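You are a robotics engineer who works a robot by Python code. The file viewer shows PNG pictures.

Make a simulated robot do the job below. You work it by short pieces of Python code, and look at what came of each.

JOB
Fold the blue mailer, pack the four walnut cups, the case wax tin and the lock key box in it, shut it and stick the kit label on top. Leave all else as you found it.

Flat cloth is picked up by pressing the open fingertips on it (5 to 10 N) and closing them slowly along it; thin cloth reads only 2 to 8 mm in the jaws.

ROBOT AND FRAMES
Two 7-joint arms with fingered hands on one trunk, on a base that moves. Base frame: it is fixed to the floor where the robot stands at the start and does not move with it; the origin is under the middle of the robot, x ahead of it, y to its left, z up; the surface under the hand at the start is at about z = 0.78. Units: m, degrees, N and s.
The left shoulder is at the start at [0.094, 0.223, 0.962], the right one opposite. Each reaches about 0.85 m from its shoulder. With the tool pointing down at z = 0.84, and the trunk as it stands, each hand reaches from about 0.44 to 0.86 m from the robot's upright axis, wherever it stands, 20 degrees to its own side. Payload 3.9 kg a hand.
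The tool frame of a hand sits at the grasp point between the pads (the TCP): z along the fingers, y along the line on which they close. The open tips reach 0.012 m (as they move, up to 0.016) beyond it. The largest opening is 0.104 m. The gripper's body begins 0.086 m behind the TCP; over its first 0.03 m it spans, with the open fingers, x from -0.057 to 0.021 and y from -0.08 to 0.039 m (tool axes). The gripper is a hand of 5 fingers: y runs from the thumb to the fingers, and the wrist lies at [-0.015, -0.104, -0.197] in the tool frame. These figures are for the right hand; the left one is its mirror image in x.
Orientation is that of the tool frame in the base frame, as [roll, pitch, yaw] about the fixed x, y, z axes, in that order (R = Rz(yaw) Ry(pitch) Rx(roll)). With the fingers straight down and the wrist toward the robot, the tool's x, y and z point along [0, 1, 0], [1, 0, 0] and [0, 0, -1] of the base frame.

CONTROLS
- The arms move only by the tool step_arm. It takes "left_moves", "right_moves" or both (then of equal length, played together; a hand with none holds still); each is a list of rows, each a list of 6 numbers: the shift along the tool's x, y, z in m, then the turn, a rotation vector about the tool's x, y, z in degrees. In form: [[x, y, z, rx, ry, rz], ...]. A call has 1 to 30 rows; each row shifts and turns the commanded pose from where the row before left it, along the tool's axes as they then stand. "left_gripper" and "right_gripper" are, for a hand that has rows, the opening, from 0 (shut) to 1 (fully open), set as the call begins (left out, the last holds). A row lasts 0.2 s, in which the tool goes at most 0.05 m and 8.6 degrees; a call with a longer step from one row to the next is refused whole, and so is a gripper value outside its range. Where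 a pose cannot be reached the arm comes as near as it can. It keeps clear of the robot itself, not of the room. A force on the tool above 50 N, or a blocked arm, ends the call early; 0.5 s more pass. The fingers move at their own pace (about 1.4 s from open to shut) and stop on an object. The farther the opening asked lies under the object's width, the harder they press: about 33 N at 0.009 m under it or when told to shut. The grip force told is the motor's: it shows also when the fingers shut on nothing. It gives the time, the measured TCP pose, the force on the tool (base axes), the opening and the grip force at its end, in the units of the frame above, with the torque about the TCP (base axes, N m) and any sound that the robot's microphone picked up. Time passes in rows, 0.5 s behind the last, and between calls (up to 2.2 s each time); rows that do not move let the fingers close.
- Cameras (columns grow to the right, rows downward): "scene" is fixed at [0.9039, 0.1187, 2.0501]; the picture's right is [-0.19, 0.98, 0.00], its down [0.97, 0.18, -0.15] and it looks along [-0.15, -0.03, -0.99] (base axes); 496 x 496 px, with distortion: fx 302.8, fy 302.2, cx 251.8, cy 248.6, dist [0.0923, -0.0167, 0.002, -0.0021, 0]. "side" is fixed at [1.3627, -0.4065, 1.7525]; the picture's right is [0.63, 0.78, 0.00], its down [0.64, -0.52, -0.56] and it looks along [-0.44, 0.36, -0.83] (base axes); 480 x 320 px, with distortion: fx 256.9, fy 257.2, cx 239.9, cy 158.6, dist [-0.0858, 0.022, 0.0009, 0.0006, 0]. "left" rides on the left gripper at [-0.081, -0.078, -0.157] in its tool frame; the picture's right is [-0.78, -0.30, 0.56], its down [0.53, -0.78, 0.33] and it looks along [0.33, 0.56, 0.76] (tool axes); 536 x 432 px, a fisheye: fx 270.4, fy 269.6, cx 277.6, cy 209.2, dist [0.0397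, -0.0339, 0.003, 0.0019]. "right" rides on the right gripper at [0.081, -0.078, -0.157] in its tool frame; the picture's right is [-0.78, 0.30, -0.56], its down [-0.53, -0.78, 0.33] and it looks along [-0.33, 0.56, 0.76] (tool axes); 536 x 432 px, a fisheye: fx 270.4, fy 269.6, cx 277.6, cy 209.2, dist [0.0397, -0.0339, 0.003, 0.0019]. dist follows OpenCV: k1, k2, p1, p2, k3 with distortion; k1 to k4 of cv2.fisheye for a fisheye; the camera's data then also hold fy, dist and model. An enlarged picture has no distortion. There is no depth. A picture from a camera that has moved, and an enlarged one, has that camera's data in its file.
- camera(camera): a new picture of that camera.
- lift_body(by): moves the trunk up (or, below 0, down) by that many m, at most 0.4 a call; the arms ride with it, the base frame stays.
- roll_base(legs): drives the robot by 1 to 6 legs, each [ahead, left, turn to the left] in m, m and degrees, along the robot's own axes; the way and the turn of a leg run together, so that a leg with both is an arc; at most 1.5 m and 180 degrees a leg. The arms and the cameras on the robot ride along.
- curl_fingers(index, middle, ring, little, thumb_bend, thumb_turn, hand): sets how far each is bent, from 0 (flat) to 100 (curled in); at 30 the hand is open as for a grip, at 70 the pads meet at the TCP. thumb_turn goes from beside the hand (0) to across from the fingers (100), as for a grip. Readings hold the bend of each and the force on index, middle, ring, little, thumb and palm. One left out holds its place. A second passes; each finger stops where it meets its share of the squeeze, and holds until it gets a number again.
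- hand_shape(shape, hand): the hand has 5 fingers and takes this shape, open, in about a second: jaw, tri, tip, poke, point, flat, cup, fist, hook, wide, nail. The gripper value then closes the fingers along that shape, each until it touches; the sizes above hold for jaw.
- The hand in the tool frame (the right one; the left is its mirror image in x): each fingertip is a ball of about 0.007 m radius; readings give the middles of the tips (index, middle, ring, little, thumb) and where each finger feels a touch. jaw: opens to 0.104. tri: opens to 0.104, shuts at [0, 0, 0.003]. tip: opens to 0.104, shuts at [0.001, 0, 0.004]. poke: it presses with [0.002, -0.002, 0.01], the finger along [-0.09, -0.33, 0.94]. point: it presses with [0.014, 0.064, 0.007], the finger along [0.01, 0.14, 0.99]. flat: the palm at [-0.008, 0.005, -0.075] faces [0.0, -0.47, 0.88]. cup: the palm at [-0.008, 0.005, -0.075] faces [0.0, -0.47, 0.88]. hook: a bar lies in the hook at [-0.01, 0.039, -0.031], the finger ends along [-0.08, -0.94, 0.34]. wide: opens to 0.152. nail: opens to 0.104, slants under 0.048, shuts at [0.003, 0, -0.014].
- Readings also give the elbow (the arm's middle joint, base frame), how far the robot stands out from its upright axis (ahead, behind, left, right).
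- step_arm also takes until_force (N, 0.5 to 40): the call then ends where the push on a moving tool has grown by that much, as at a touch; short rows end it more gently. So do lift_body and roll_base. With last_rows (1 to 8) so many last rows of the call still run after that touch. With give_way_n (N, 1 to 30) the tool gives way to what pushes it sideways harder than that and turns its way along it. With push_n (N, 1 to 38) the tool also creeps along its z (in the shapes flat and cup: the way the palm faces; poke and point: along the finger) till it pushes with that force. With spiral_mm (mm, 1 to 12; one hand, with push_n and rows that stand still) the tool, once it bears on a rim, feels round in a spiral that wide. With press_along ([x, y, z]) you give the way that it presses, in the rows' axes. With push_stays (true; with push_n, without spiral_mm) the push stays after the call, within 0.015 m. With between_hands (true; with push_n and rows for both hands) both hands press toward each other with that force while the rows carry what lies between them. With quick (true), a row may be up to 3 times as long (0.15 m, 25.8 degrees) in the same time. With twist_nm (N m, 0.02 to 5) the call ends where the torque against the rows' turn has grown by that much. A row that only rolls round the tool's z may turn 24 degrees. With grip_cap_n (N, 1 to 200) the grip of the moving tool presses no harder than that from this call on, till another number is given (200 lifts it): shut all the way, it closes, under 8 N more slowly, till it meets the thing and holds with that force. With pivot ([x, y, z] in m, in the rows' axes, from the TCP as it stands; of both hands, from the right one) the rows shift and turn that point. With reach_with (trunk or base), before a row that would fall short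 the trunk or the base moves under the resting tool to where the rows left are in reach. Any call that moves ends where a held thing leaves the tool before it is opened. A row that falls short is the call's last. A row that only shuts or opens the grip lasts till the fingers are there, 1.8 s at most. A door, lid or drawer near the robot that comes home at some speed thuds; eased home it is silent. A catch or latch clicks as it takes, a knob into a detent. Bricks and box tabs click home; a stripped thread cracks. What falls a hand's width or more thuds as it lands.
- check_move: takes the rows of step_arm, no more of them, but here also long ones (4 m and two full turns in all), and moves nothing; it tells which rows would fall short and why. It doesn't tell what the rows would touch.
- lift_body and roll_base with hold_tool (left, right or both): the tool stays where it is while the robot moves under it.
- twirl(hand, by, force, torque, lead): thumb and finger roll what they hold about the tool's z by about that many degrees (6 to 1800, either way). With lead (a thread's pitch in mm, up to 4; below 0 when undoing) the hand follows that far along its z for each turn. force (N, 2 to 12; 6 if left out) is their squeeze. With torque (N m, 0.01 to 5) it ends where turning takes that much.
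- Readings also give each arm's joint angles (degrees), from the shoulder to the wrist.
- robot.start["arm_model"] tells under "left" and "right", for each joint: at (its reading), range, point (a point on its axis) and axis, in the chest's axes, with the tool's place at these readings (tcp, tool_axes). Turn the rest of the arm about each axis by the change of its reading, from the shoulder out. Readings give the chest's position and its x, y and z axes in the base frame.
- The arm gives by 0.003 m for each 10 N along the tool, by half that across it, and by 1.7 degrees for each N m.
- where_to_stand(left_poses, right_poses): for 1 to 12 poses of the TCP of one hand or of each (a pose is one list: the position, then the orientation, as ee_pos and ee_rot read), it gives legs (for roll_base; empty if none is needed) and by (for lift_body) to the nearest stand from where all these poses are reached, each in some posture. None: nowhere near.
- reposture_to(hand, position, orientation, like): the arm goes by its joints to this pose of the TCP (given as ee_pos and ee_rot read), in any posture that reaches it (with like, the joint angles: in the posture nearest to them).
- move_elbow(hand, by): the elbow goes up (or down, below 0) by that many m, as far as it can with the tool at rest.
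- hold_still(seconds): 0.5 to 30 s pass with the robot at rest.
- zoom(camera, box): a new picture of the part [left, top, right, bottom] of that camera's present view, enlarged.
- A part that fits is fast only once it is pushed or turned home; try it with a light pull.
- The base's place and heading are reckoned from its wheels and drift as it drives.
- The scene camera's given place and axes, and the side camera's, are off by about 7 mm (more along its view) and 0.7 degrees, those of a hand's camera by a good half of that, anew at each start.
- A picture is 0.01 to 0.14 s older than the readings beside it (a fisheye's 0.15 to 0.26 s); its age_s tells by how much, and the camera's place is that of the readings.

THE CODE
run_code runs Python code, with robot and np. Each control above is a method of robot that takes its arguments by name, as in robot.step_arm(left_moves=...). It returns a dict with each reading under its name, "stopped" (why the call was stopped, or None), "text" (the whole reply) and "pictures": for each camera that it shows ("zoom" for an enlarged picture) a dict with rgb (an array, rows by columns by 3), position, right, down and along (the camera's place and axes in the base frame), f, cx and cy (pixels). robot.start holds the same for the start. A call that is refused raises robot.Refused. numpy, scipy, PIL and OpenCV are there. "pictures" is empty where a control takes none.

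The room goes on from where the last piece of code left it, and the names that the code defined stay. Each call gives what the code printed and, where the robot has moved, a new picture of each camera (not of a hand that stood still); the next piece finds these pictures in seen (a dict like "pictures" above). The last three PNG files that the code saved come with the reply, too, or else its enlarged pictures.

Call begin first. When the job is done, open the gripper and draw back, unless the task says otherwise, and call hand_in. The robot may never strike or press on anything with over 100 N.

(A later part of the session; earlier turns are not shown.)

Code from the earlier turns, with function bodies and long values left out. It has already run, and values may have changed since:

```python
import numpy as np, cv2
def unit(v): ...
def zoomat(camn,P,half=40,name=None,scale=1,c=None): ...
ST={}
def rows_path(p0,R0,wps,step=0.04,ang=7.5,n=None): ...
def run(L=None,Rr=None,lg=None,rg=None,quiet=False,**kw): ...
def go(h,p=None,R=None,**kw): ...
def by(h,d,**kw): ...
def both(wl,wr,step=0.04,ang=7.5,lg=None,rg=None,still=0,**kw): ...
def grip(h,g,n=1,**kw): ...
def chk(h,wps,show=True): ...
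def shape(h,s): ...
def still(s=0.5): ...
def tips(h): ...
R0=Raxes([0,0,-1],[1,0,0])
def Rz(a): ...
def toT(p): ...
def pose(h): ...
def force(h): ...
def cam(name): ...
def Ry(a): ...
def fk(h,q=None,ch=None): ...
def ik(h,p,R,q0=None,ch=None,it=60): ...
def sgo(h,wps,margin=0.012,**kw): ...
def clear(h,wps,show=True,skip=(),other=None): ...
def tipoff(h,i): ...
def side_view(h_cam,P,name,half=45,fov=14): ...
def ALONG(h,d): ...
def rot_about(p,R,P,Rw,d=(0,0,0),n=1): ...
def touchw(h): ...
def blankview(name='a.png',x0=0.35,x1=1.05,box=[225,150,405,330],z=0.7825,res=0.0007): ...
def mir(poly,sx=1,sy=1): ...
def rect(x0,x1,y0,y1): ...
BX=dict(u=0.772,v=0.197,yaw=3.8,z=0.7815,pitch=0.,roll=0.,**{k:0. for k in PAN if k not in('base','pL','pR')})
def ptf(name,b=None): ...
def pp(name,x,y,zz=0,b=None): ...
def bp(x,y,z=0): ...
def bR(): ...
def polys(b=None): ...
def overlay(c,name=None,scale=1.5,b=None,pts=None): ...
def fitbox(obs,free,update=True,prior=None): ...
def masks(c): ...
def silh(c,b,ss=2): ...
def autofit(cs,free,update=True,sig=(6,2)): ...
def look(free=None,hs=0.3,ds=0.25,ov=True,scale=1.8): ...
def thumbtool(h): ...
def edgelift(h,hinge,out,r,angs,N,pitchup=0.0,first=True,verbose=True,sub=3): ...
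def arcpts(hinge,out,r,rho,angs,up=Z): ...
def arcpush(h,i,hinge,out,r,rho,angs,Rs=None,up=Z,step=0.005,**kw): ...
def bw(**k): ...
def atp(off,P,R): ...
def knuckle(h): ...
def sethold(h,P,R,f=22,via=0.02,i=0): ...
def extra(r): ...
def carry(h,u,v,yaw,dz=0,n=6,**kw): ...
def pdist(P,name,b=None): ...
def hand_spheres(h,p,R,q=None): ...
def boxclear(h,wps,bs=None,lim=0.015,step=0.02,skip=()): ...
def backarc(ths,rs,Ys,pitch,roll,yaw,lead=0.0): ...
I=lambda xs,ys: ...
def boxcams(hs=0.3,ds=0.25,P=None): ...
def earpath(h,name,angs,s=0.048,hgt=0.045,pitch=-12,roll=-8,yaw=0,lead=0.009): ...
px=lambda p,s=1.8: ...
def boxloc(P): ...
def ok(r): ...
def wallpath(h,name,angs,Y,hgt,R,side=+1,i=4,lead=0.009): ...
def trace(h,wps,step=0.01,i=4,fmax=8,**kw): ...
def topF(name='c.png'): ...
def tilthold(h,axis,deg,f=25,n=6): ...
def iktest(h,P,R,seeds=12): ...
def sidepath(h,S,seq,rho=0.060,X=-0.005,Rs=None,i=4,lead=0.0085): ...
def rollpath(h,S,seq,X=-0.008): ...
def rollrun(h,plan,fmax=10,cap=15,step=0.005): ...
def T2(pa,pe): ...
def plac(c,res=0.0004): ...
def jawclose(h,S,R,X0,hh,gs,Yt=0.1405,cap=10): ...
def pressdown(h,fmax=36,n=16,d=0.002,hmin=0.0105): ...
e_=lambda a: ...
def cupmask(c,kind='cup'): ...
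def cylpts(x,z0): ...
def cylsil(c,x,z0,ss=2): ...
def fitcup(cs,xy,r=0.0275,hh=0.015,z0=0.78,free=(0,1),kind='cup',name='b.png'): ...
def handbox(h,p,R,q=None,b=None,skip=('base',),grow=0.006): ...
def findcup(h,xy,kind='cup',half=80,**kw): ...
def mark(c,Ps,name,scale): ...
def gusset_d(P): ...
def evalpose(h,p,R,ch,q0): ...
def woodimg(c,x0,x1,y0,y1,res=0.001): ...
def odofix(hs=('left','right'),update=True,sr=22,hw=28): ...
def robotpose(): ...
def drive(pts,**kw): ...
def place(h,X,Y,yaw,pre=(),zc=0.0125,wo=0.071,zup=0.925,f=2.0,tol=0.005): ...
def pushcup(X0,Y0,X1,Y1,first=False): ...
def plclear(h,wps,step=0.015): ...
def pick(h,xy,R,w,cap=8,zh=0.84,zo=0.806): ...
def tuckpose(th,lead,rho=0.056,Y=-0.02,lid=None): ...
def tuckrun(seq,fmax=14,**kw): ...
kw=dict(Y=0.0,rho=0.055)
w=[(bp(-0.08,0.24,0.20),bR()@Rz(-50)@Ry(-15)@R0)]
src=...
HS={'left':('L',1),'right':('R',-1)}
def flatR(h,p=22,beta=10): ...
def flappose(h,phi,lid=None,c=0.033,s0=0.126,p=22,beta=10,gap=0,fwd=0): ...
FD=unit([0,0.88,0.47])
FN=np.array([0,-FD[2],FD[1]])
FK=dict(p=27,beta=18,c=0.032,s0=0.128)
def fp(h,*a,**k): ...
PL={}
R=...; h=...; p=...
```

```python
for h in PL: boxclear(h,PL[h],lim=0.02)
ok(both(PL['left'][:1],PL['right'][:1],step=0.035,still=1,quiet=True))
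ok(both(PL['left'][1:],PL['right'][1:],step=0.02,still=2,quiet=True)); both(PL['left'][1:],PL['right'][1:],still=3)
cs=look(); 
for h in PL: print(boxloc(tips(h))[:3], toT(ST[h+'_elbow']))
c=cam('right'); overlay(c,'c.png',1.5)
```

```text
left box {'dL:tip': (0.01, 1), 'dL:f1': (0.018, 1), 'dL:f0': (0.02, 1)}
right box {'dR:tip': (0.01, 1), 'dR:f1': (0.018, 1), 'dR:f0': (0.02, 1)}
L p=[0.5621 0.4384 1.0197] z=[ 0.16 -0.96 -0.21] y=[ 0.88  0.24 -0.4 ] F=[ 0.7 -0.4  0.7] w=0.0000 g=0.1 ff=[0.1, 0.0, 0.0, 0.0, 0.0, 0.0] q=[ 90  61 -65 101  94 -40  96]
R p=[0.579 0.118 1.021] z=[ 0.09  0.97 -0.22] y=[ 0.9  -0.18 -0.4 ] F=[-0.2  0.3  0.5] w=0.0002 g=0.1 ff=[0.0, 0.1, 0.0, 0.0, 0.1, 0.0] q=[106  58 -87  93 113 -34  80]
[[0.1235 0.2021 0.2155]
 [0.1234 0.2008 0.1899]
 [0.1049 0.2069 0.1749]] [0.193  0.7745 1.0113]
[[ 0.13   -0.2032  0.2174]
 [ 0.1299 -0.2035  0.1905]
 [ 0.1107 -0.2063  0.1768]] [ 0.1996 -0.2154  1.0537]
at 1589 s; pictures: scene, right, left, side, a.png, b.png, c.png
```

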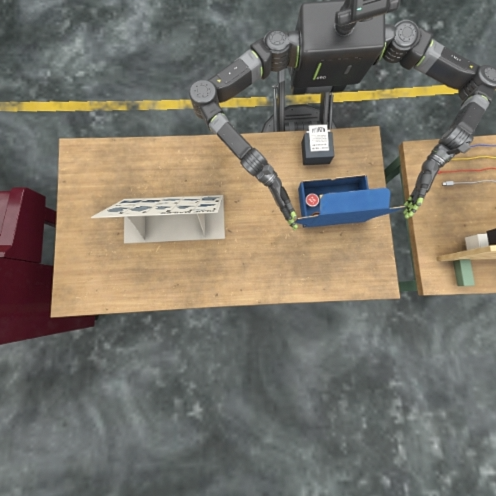

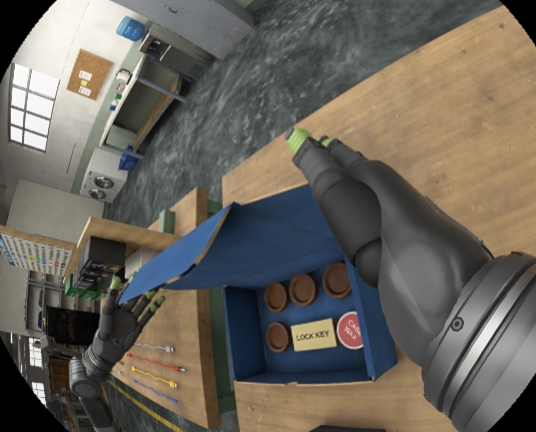

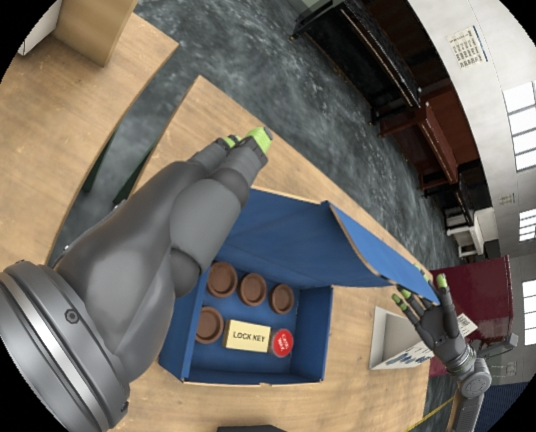

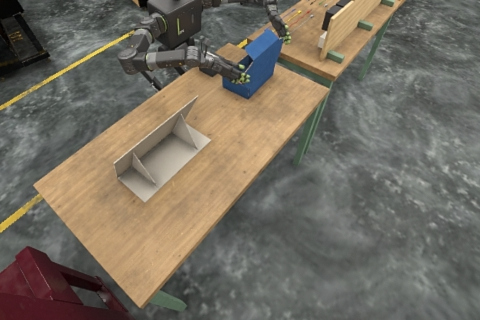

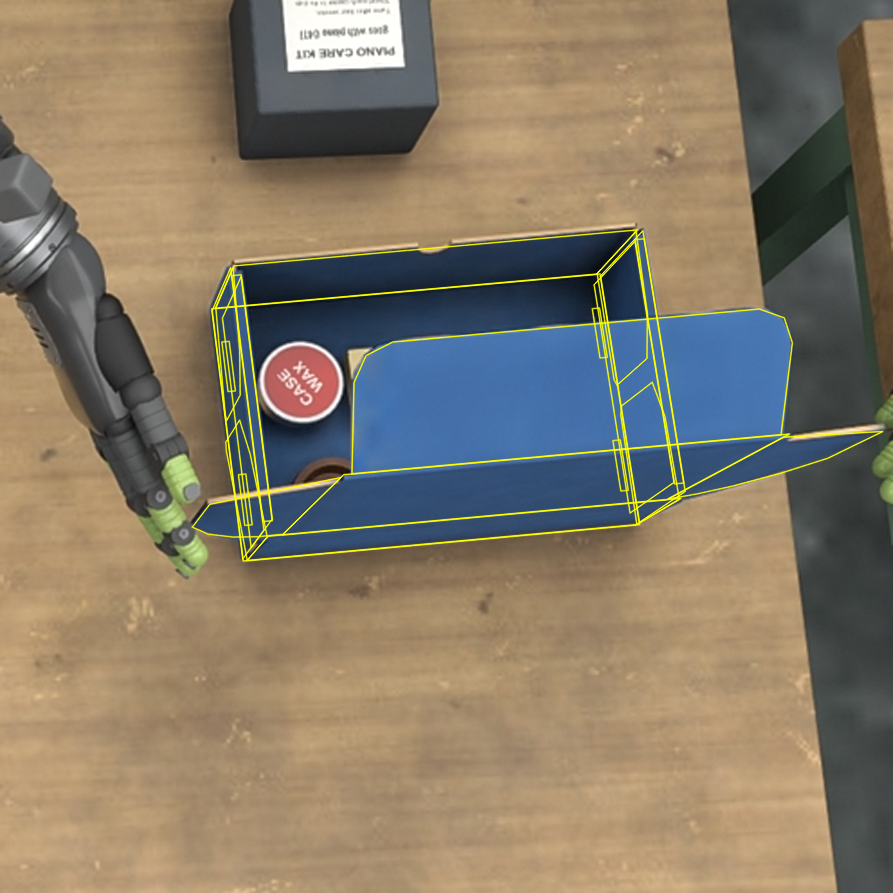

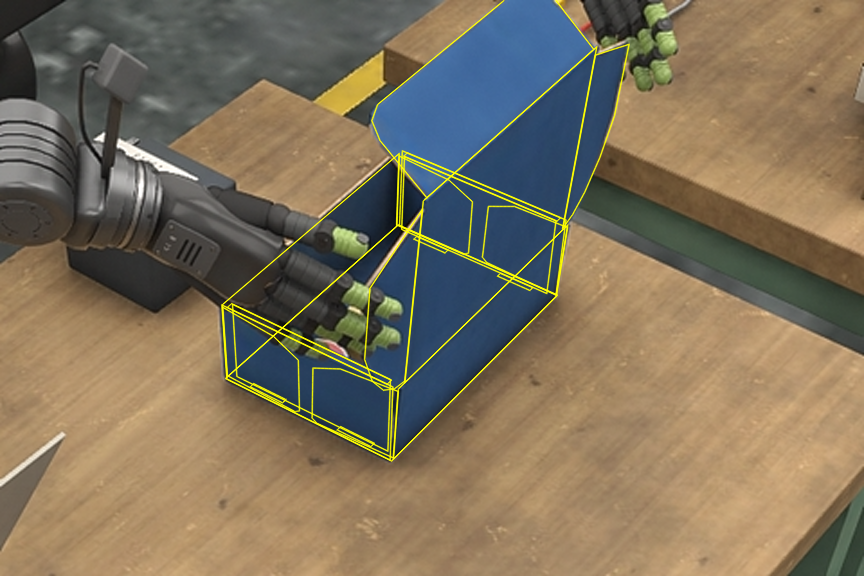

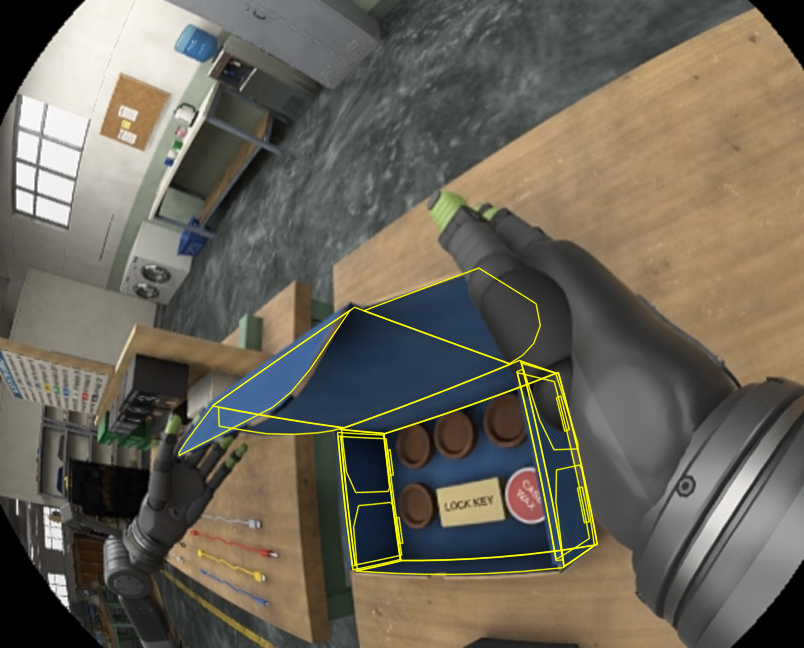

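```python
OFF={'left':np.zeros(3),'right':np.zeros(3)}
def st2(tag=''):
    print(tag,'L',boxloc(tips('left')[1]),(force('left')@bR()).round(1),ST['left_finger forces'],'| R',boxloc(tips('right')[1]),(force('right')@bR()).round(1),ST['right_finger forces'])
gap={'left':0.005,'right':0.005}; ph0={'left':BX['dL'],'right':BX['dR']}; done={'left':False,'right':False}
for k in range(8):
    r=both([fp('left',ph0['left'],gap=gap['left'])],[fp('right',ph0['right'],gap=gap['right'])],step=0.003,still=2,quiet=True); st2(str(gap))
    for h in gap:
        done[h]=max(ST[h+'_finger forces'])>0.35
        if not done[h]: gap[h]=round(gap[h]-0.0015,4)
    if all(done.values()): break
cs=look(hs=0.33)
```

```text
{'left': 0.005, 'right': 0.005} L [0.1228 0.1926 0.1898] [-0.5 -0.3  0.3] [0.0, 0.1, 0.0, 0.0, 0.1, 0.1] | R [ 0.1286 -0.1929  0.189 ] [0.6 0.3 0.4] [0.0, 0.1, 0.0, 0.0, 0.0, 0.0]
{'left': 0.0035, 'right': 0.0035} L [0.1232 0.1909 0.1894] [ 0.3  1.  -0.4] [0.0, 0.0, 0.0, 0.0, 0.0, 0.0] | R [ 0.131  -0.1908  0.1897] [-0.3  0.1 -0.6] [0.0, 0.0, 0.0, 0.0, 0.0, 0.0]
{'left': 0.002, 'right': 0.002} L [0.1242 0.1894 0.1886] [-0.5 -0.2 -0.3] [0.0, 0.1, 0.1, 0.0, 0.0, 0.0] | R [ 0.1308 -0.1905  0.1871] [0.  0.  0.2] [0.0, 0.0, 0.0, 0.1, 0.0, 0.0]
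{'left': 0.0005, 'right': 0.0005} L [0.1237 0.1869 0.1898] [ 0.6 -0.2 -0.1] [0.0, 0.0, 0.1, 0.0, 0.0, 0.0] | R [ 0.1275 -0.1881  0.1904] [-0.   0.2 -0.4] [0.0, 0.1, 0.1, 0.0, 0.0, 0.1]
{'left': -0.001, 'right': -0.001} L [0.1227 0.1886 0.189 ] [-0.3  0.4 -0.4] [0.0, 0.0, 0.0, 0.0, 0.1, 0.0] | R [ 0.1303 -0.185   0.1889] [ 1.2 -0.5  0.8] [0.1, 0.0, 0.0, 0.1, 0.0, 0.0]
{'left': -0.0025, 'right': -0.0025} L [0.1246 0.1854 0.1915] [-0.1 -0.9 -0.7] [0.1, 0.0, 0.1, 0.0, 0.0, 0.1] | R [ 0.1303 -0.1855  0.1893] [ 0.2 -0.3 -0.3] [0.0, 0.0, 0.1, 0.0, 0.1, 0.0]
{'left': -0.004, 'right': -0.004} L [0.1225 0.1844 0.1886] [-0.6  0.7  0.1] [0.0, 0.0, 0.0, 0.0, 0.0, 0.1] | R [ 0.1302 -0.1846  0.1879] [-0.1  0.3  0.3] [0.1, 0.0, 0.4, 0.0, 0.0, 0.0]
{'left': -0.0055, 'right': -0.004} L [0.1221 0.1811 0.189 ] [ 0.6 -0.5  0.5] [0.1, 0.1, 0.1, 0.0, 0.1, 0.0] | R [ 0.1291 -0.1845  0.1891] [-0.3 -1.4  0.8] [0.0, 0.0, 0.6, 0.1, 0.0, 0.0]
at 1596 s; pictures: scene, right, left, side, a.png, b.png
```

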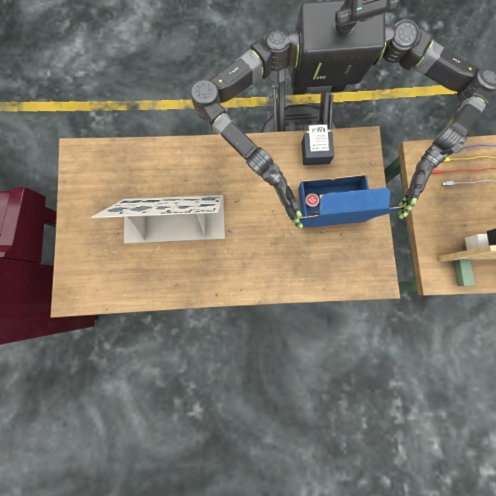

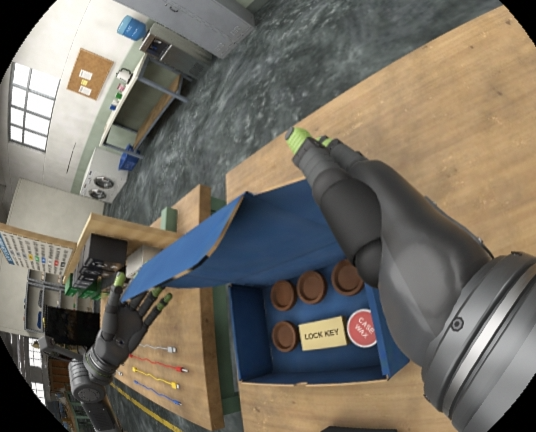

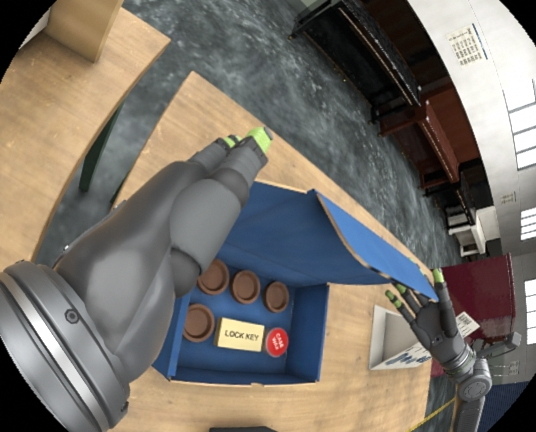

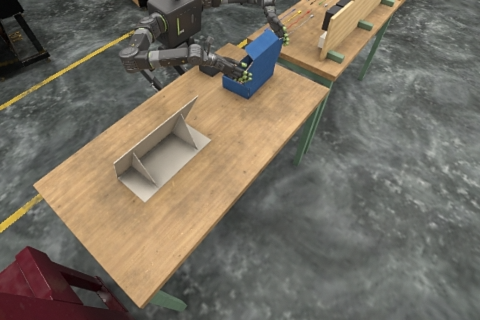

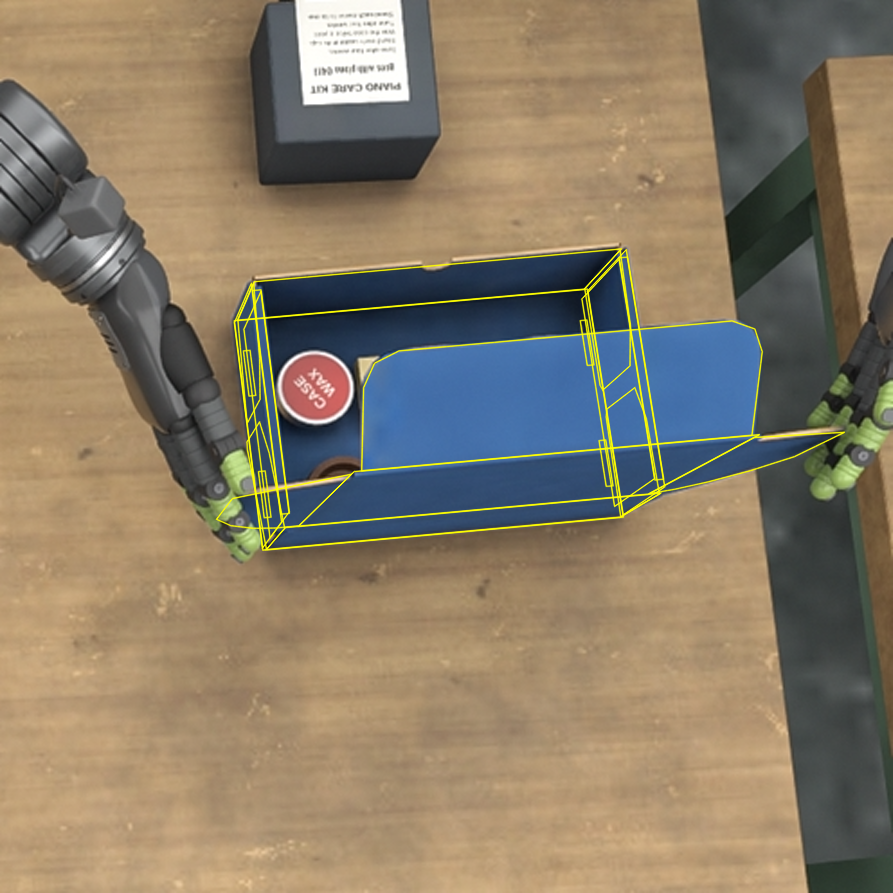

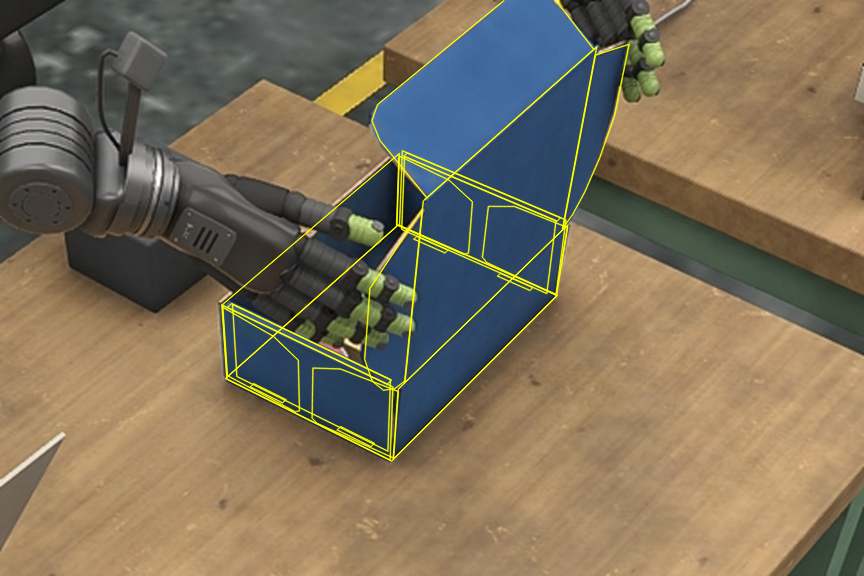

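```python
for k in range(5):
    r=both([fp('left',ph0['left'],gap=gap['left'])],[fp('right',ph0['right'],gap=gap['right'])],step=0.003,still=2,quiet=True); st2(str(gap))
    if max(ST['left_finger forces'])>0.3: break
    gap['left']=round(gap['left']-0.0015,4)
G0=dict(gap)
for fw,dg in((0.008,0.0005),(0.016,0.001),(0.024,0.002)):
    r=both(*[[fp(h,ph0[h],gap=G0[h]-dg,fwd=fw)] for h in('left','right')],step=0.004,still=2,quiet=True); st2(str(fw))
b0=dict(BX); cs=look(['u','v','yaw','lid','dL','dR'],hs=0.33); BXn=dict(BX); BX.update(b0)
```

```text
{'left': -0.007, 'right': -0.004} L [0.1239 0.1818 0.1889] [ 0.3  0.4 -0.5] [0.0, 0.0, 0.1, 0.0, 0.0, 0.0] | R [ 0.1292 -0.1826  0.1878] [ 0.3 -0.9  0.4] [0.0, 0.0, 0.4, 0.1, 0.0, 0.0]
{'left': -0.0085, 'right': -0.004} L [0.1237 0.181  0.1921] [ 0.8  1.9 -0.4] [0.1, 0.1, 1.5, 0.0, 0.1, 0.1] | R [ 0.1284 -0.1837  0.1902] [ 0.2 -1.8 -1.1] [0.0, 0.1, 1.4, 0.0, 0.0, 0.0]
0.008 L [0.1156 0.1755 0.1875] [-0.6  1.1  1.3] [0.0, 0.0, 0.9, 0.1, 0.0, 0.0] | R [ 0.1222 -0.1842  0.1905] [ 0.6 -0.6 -0.5] [0.0, 0.0, 0.5, 0.0, 0.0, 0.1]
0.016 L [0.1068 0.179  0.1896] [ 0.2 -0.8 -0.3] [0.1, 0.0, 0.1, 0.0, 0.0, 0.0] | R [ 0.1134 -0.1829  0.1873] [-0.2 -0.  -0.1] [0.0, 0.0, 0.4, 0.0, 0.0, 0.1]
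0.024 L [0.0978 0.1782 0.1889] [ 0.3  0.5 -0.1] [0.0, 0.0, 0.8, 0.0, 0.0, 0.0] | R [ 0.106  -0.1827  0.1895] [-0.7 -0.7  0.8] [0.0, 0.0, 1.0, 0.0, 0.0, 0.0]
{'u': 0.5173, 'v': 0.277, 'yaw': 2.8, 'lid': 3.0, 'dL': 7.3, 'dR': -0.6}
at 1603 s; pictures: scene, right, left, side, a.png, b.png
```

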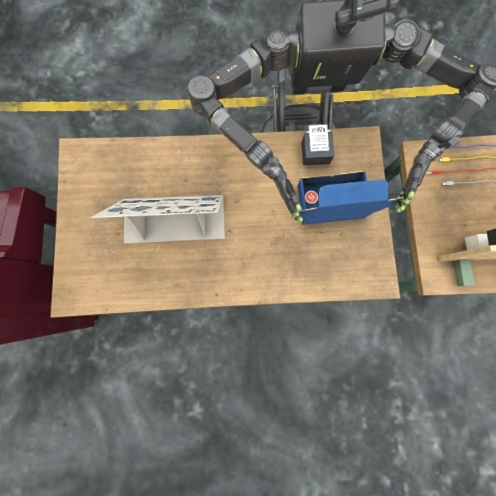

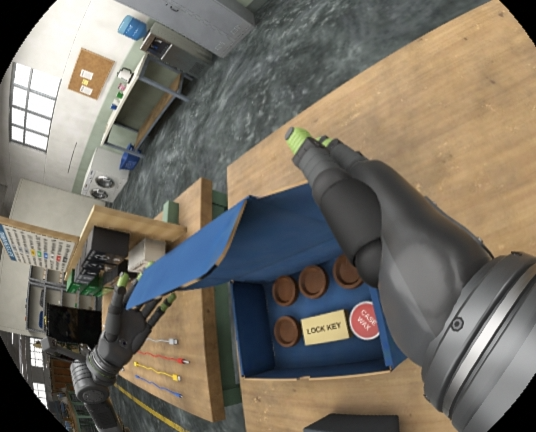

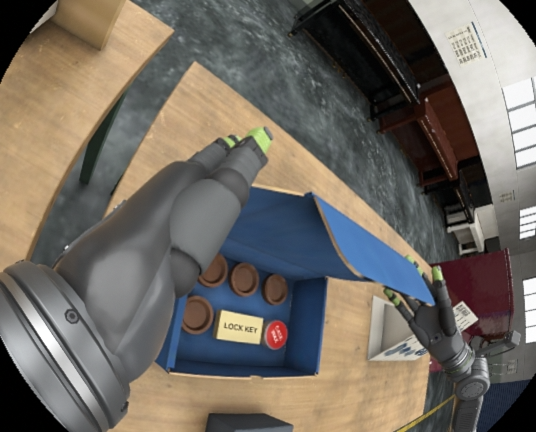

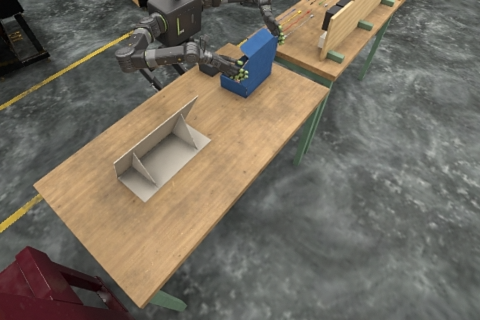

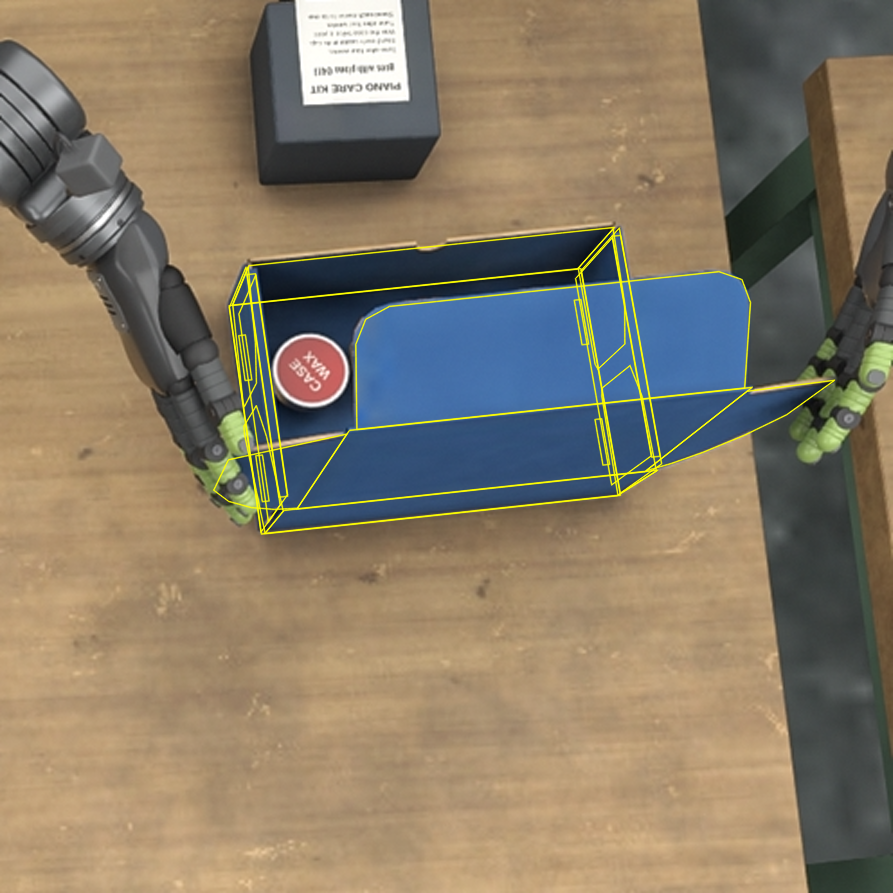

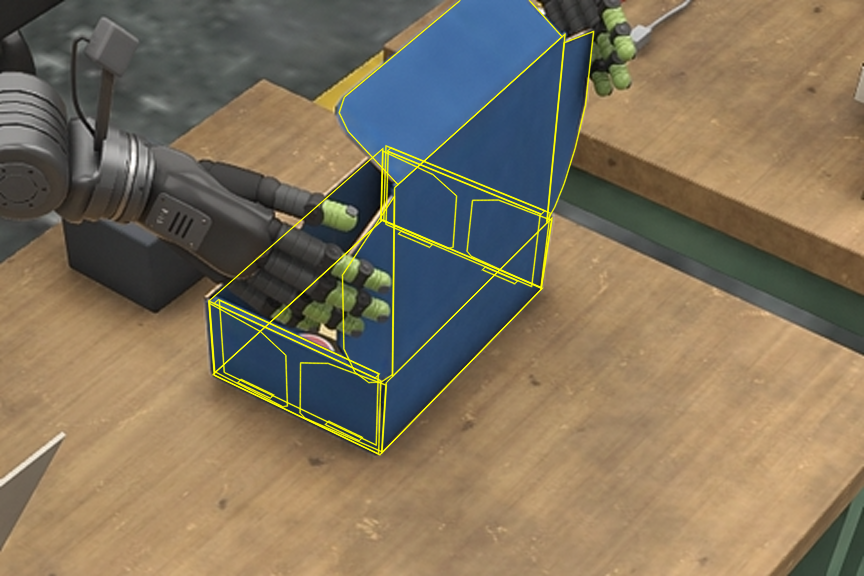

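```python
def flaprun(seq,G,fmax=11,step=0.004,**kw):
    for s in seq:
        phi,lid=(s if isinstance(s,tuple) else (s,None))
        r=both(*[[fp(h,phi,lid,gap=G[h],**kw)] for h in('left','right')],step=step,still=1,quiet=True); st2(str(s))
        if r['stopped'] or max(np.linalg.norm(force(h)) for h in G)>fmax: print('HALT'); return False
    return True
def peek(free=('u','v','yaw','lid','dL','dR'),guess=None,keep=False):
    b0=dict(BX); BX.update(guess or {}); still(0.5); cs=boxcams(0.33)+[cam('left'),cam('right')]; autofit(cs[:2],list(free),sig=(10,5,2))
    overlay(cs[0],'a.png',1.8); overlay(cs[1],'b.png',1.8); out=dict(BX)
    if not keep: BX.update(b0)
    return out
flaprun([22,30,38,45],G0)
B1=peek(guess=dict(dL=45,dR=35))
```

```text
22 L [0.1016 0.1734 0.19  ] [-0.1  2.5 -0.2] [0.0, 0.0, 2.4, 0.2, 0.0, 0.0] | R [ 0.1013 -0.1784  0.1911] [ 0.4 -2.7  0.1] [0.0, 0.1, 2.7, 0.1, 0.0, 0.1]
30 L [0.0942 0.1751 0.1915] [ 0.3  4.8 -0.5] [0.1, 0.0, 4.4, 2.9, 0.1, 0.0] | R [ 0.0928 -0.1768  0.1925] [ 0.7 -4.9 -0.9] [0.1, 0.1, 4.8, 0.0, 0.1, 0.0]
38 L [0.0834 0.1667 0.1922] [-0.8  6.6 -0.4] [0.0, 0.0, 4.0, 2.9, 0.1, 0.0] | R [ 0.0852 -0.1737  0.1904] [ 1.1 -7.2  0.1] [0.1, 0.0, 5.2, 0.9, 0.1, 0.0]
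45 L [0.0801 0.1562 0.1906] [-0.4  1.  -0.3] [0.1, 0.1, 1.7, 0.9, 0.1, 0.0] | R [ 0.0782 -0.1592  0.1904] [ 0.3 -1.2 -0.4] [0.0, 0.1, 0.0, 1.3, 0.0, 0.1]
{'u': 0.5076, 'v': 0.2986, 'yaw': -7.8, 'lid': 2.3, 'dL': 58.4, 'dR': 26.7}
at 1608 s; pictures: scene, right, left, side, a.png, b.png
```

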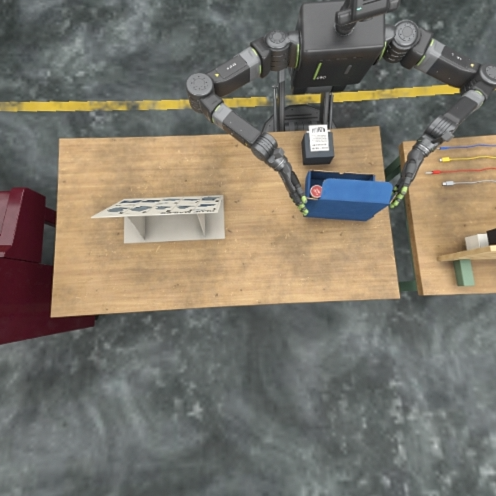

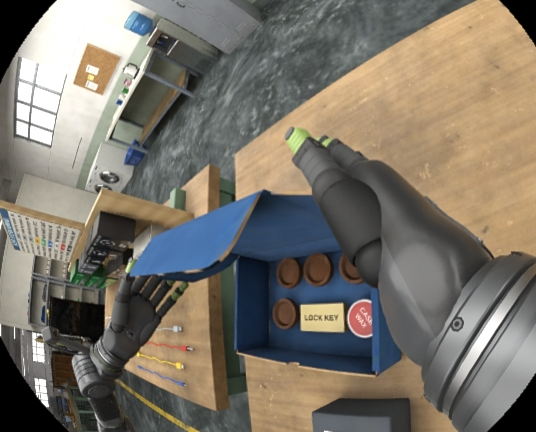

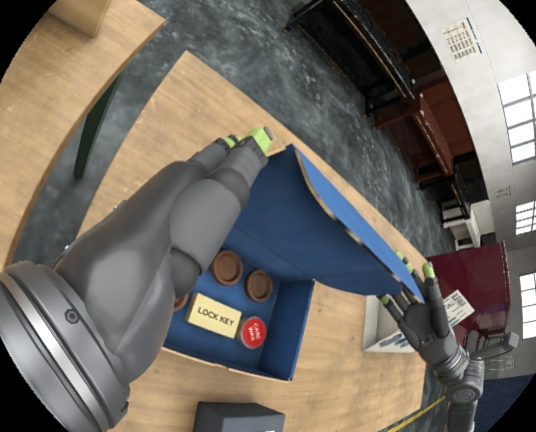

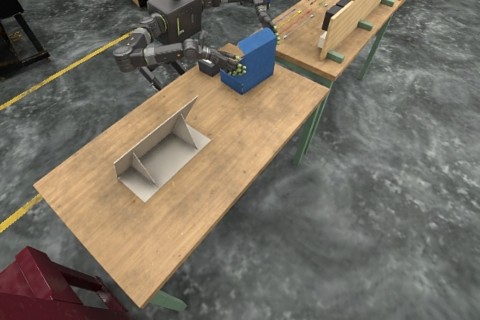

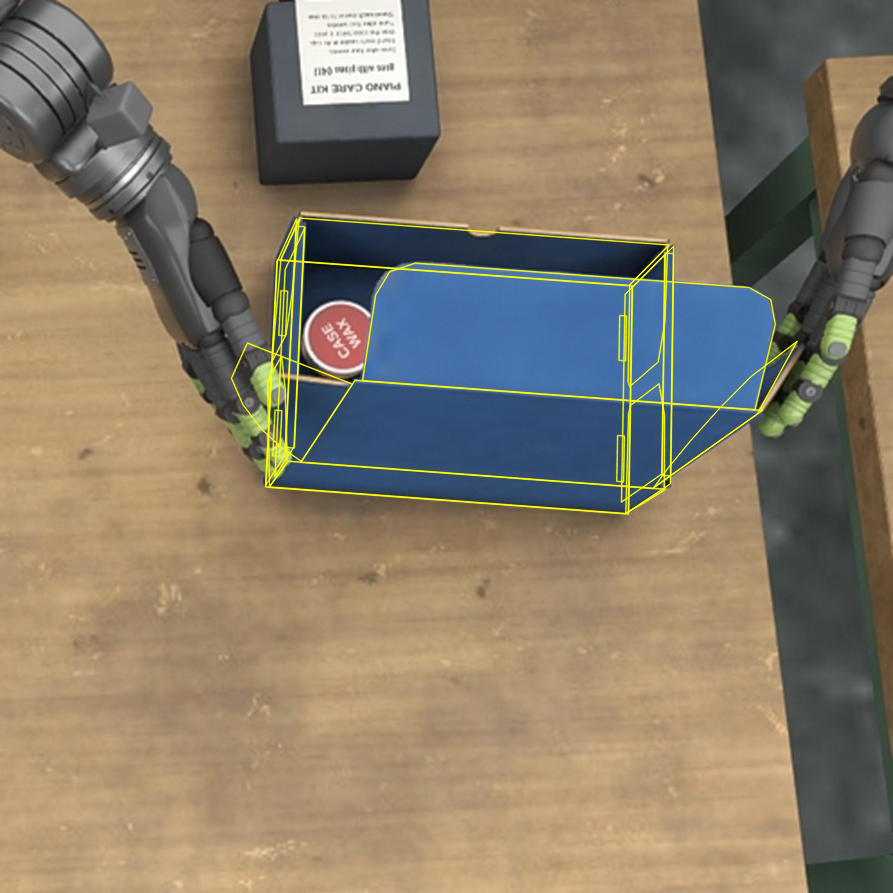

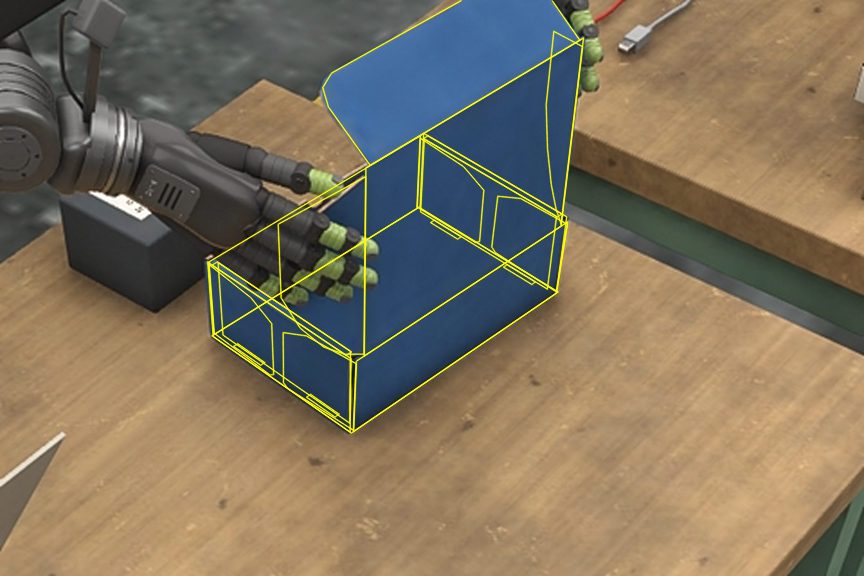

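```python
b=dict(B1); b['dR']=5
P=pp('dR',0.28,-0.17,0,b)
z1=zoomat('scene',P,24); z2=zoomat('side',P,24); overlay(z1,'a.png',1.4,b=b); overlay(z2,'b.png',1.4,b=b)
z3=zoomat('left',P,50); overlay(z3,'c.png',1.4,b=b)
print(touchw('right'),touchw('left'),ST['right_bend'],ST['left_bend']); st2()
```

```text
[None, None, None, array([0.5591, 0.0975, 0.9524]), None] [None, None, array([0.5643, 0.4526, 0.9697]), array([0.5638, 0.4508, 0.9491]), None] [0.0, 0.0, 0.0, 0.0, 32.0, 0.0] [0.0, 0.0, 0.0, 0.0, 70.0, 0.0]
 L [0.08   0.1561 0.1905] [-0.1  1.5  0.7] [0.1, 0.0, 2.4, 0.9, 0.0, 0.1] | R [ 0.0784 -0.1588  0.1909] [ 0.5 -1.7  0.2] [0.0, 0.0, 0.2, 1.4, 0.1, 0.0]
at 1608 s; pictures: a.png, b.png, c.png
```

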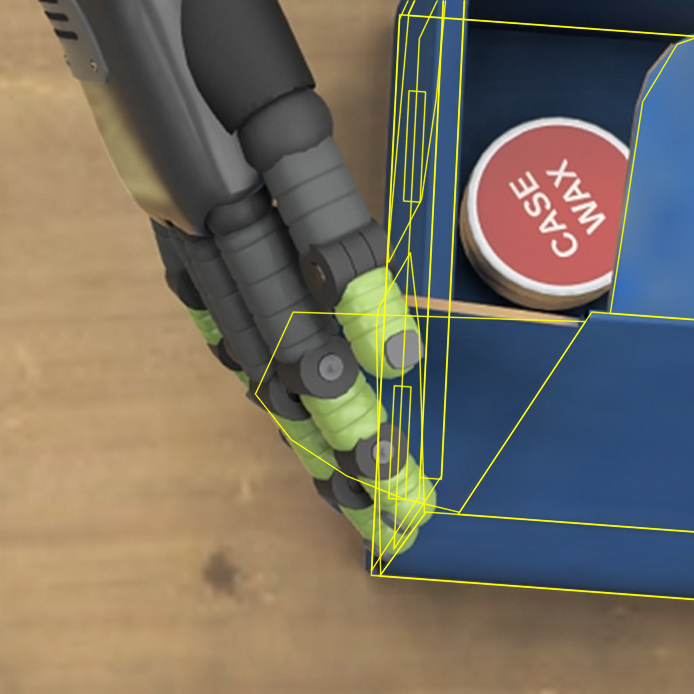

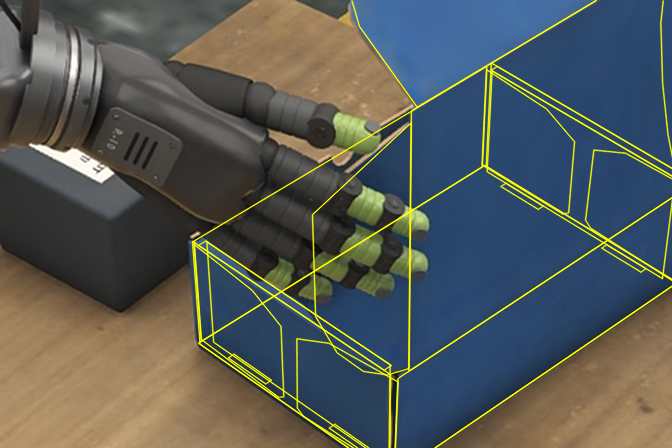

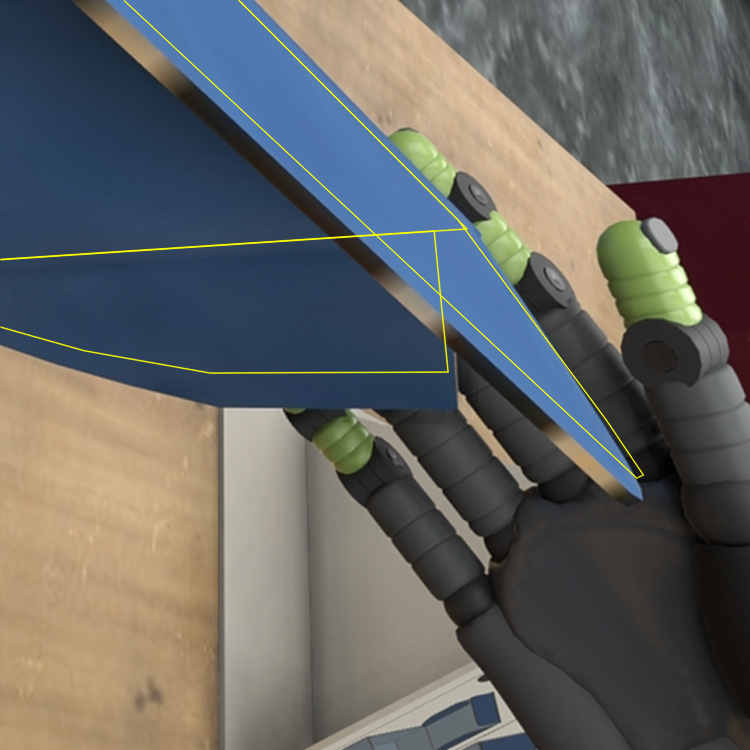

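```python
def squeeze(d,n=1,dx=0,fmax=9):
    for k in range(n):
        rows={}
        for h in('left','right'):
            p,R=pose(h); rows[h]=rows_path(p,R,[(p+bR()@np.array([dx/n,-HS[h][1]*d/n,0]),R)],0.003)+[[0]*6]
        r=run(rows['left'],rows['right'],quiet=True); st2()
        if r['stopped'] or max(np.linalg.norm(force(h)) for h in rows)>fmax: print('HALT'); return False
    return True
squeeze(0.016,4)
B1=peek(guess=dict(u=0.52,v=0.29,yaw=-4,dL=72,dR=50))
```

```text
L [0.0803 0.152  0.1908] [-0.6  3.5  0.7] [0.1, 0.0, 1.8, 0.7, 0.1, 0.0] | R [ 0.0778 -0.1567  0.1917] [ 0.  -4.2 -0.3] [0.0, 0.0, 0.0, 3.0, 0.0, 0.1]
 L [0.0794 0.1473 0.1908] [-0.2  1.3  0.2] [0.0, 0.0, 1.3, 1.8, 0.0, 0.0] | R [ 0.0766 -0.1514  0.1916] [ 0.9 -2.1 -0.3] [0.0, 0.1, 0.0, 2.1, 0.0, 0.0]
 L [0.0793 0.1435 0.1897] [ 0.6  1.8 -0.4] [0.1, 0.0, 0.8, 1.3, 0.1, 0.1] | R [ 0.078  -0.1463  0.1911] [ 0.2 -1.5  0.1] [0.0, 0.0, 1.5, 0.0, 0.0, 0.1]
 L [0.0789 0.1391 0.1907] [-0.2  1.8 -0.7] [0.0, 0.0, 1.0, 1.6, 0.1, 0.0] | R [ 0.0771 -0.1437  0.1924] [-0.2 -1.3  0.6] [0.0, 0.0, 0.0, 1.8, 0.1, 0.0]
{'u': 0.5023, 'v': 0.3085, 'yaw': -14.2, 'lid': 0.7, 'dL': 72.5, 'dR': 10.5}
at 1613 s; pictures: scene, right, left, side, a.png, b.png
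```

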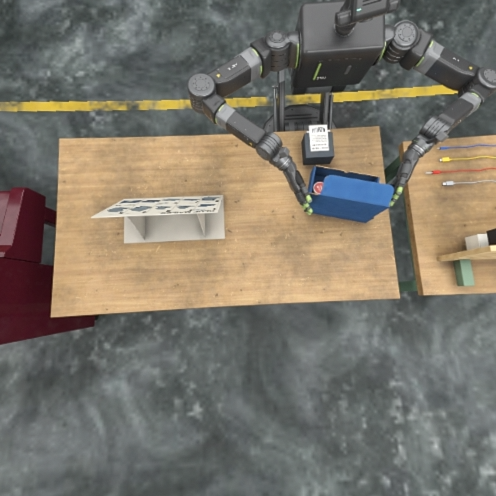

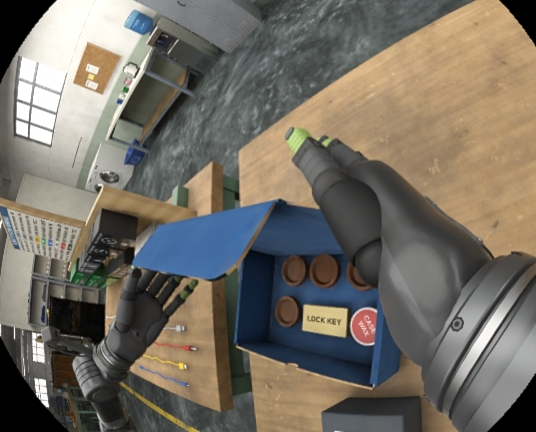

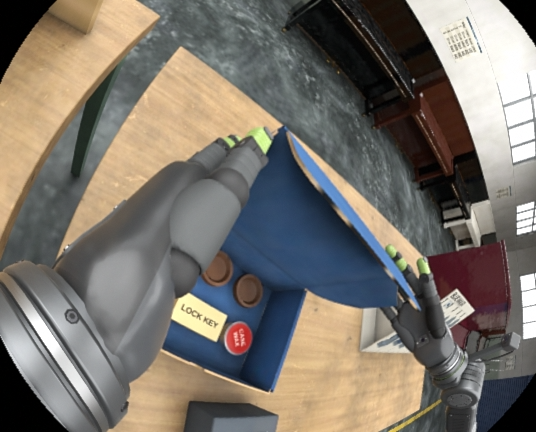

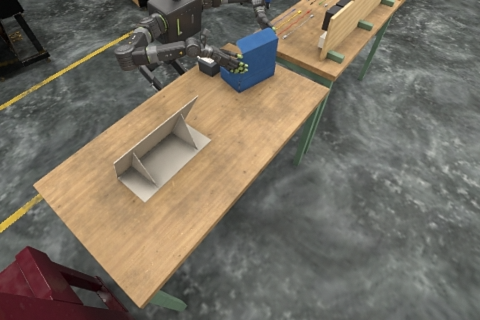

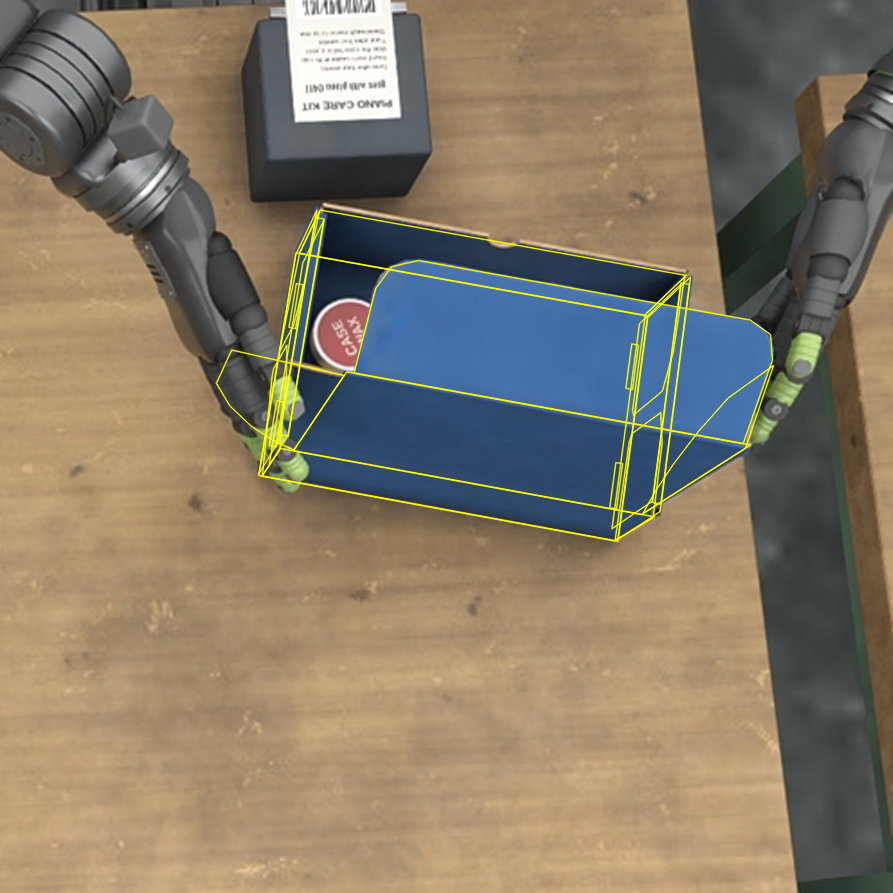

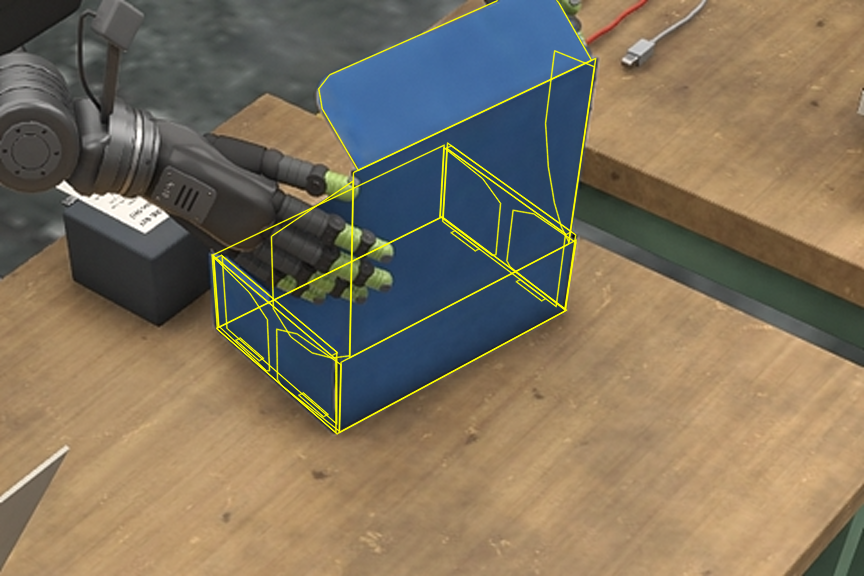

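```python
squeeze(0.012,4,dx=0.012)
B1=peek(guess=dict(u=0.525,v=0.30,yaw=-9,dL=88,dR=50),free=('u','v','yaw','lid','dR'))
print(touchw('right'),touchw('left'))
```

```text
L [0.0827 0.137  0.1927] [ 0.2  1.4 -0.9] [0.2, 0.2, 0.9, 1.2, 0.0, 0.1] | R [ 0.082  -0.1411  0.1922] [-0.7 -1.9 -1.2] [0.0, 0.0, 0.0, 2.4, 0.1, 0.1]
 L [0.0862 0.1347 0.1913] [-0.1  2.2 -0.2] [0.2, 0.3, 1.3, 0.3, 0.0, 0.0] | R [ 0.0833 -0.1382  0.1924] [ 0.3 -3.1 -0.5] [0.0, 0.0, 0.0, 2.5, 0.0, 0.1]
 L [0.0875 0.1316 0.1916] [ 0.6  3.1 -0.4] [0.3, 0.8, 1.7, 0.0, 0.0, 0.0] | R [ 0.0879 -0.1354  0.1927] [ 0.3 -3.5 -0.6] [0.0, 0.1, 0.2, 2.6, 0.0, 0.1]
 L [0.0922 0.1277 0.1917] [0.5 3.3 0.4] [0.2, 1.1, 1.1, 0.0, 0.0, 0.1] | R [ 0.0896 -0.1305  0.1928] [ 0.4 -2.7  0.2] [0.0, 0.0, 0.0, 1.6, 0.1, 0.4]
{'u': 0.505, 'v': 0.3126, 'yaw': -18.3, 'lid': -0.7, 'dR': 85.1}
[None, None, None, array([0.5237, 0.1041, 0.9881]), None] [array([0.618 , 0.4044, 0.9988]), array([0.6169, 0.4041, 0.9742]), array([0.5998, 0.4098, 0.958 ]), None, None]
at 1618 s; pictures: scene, right, left, side, a.png, b.png
```

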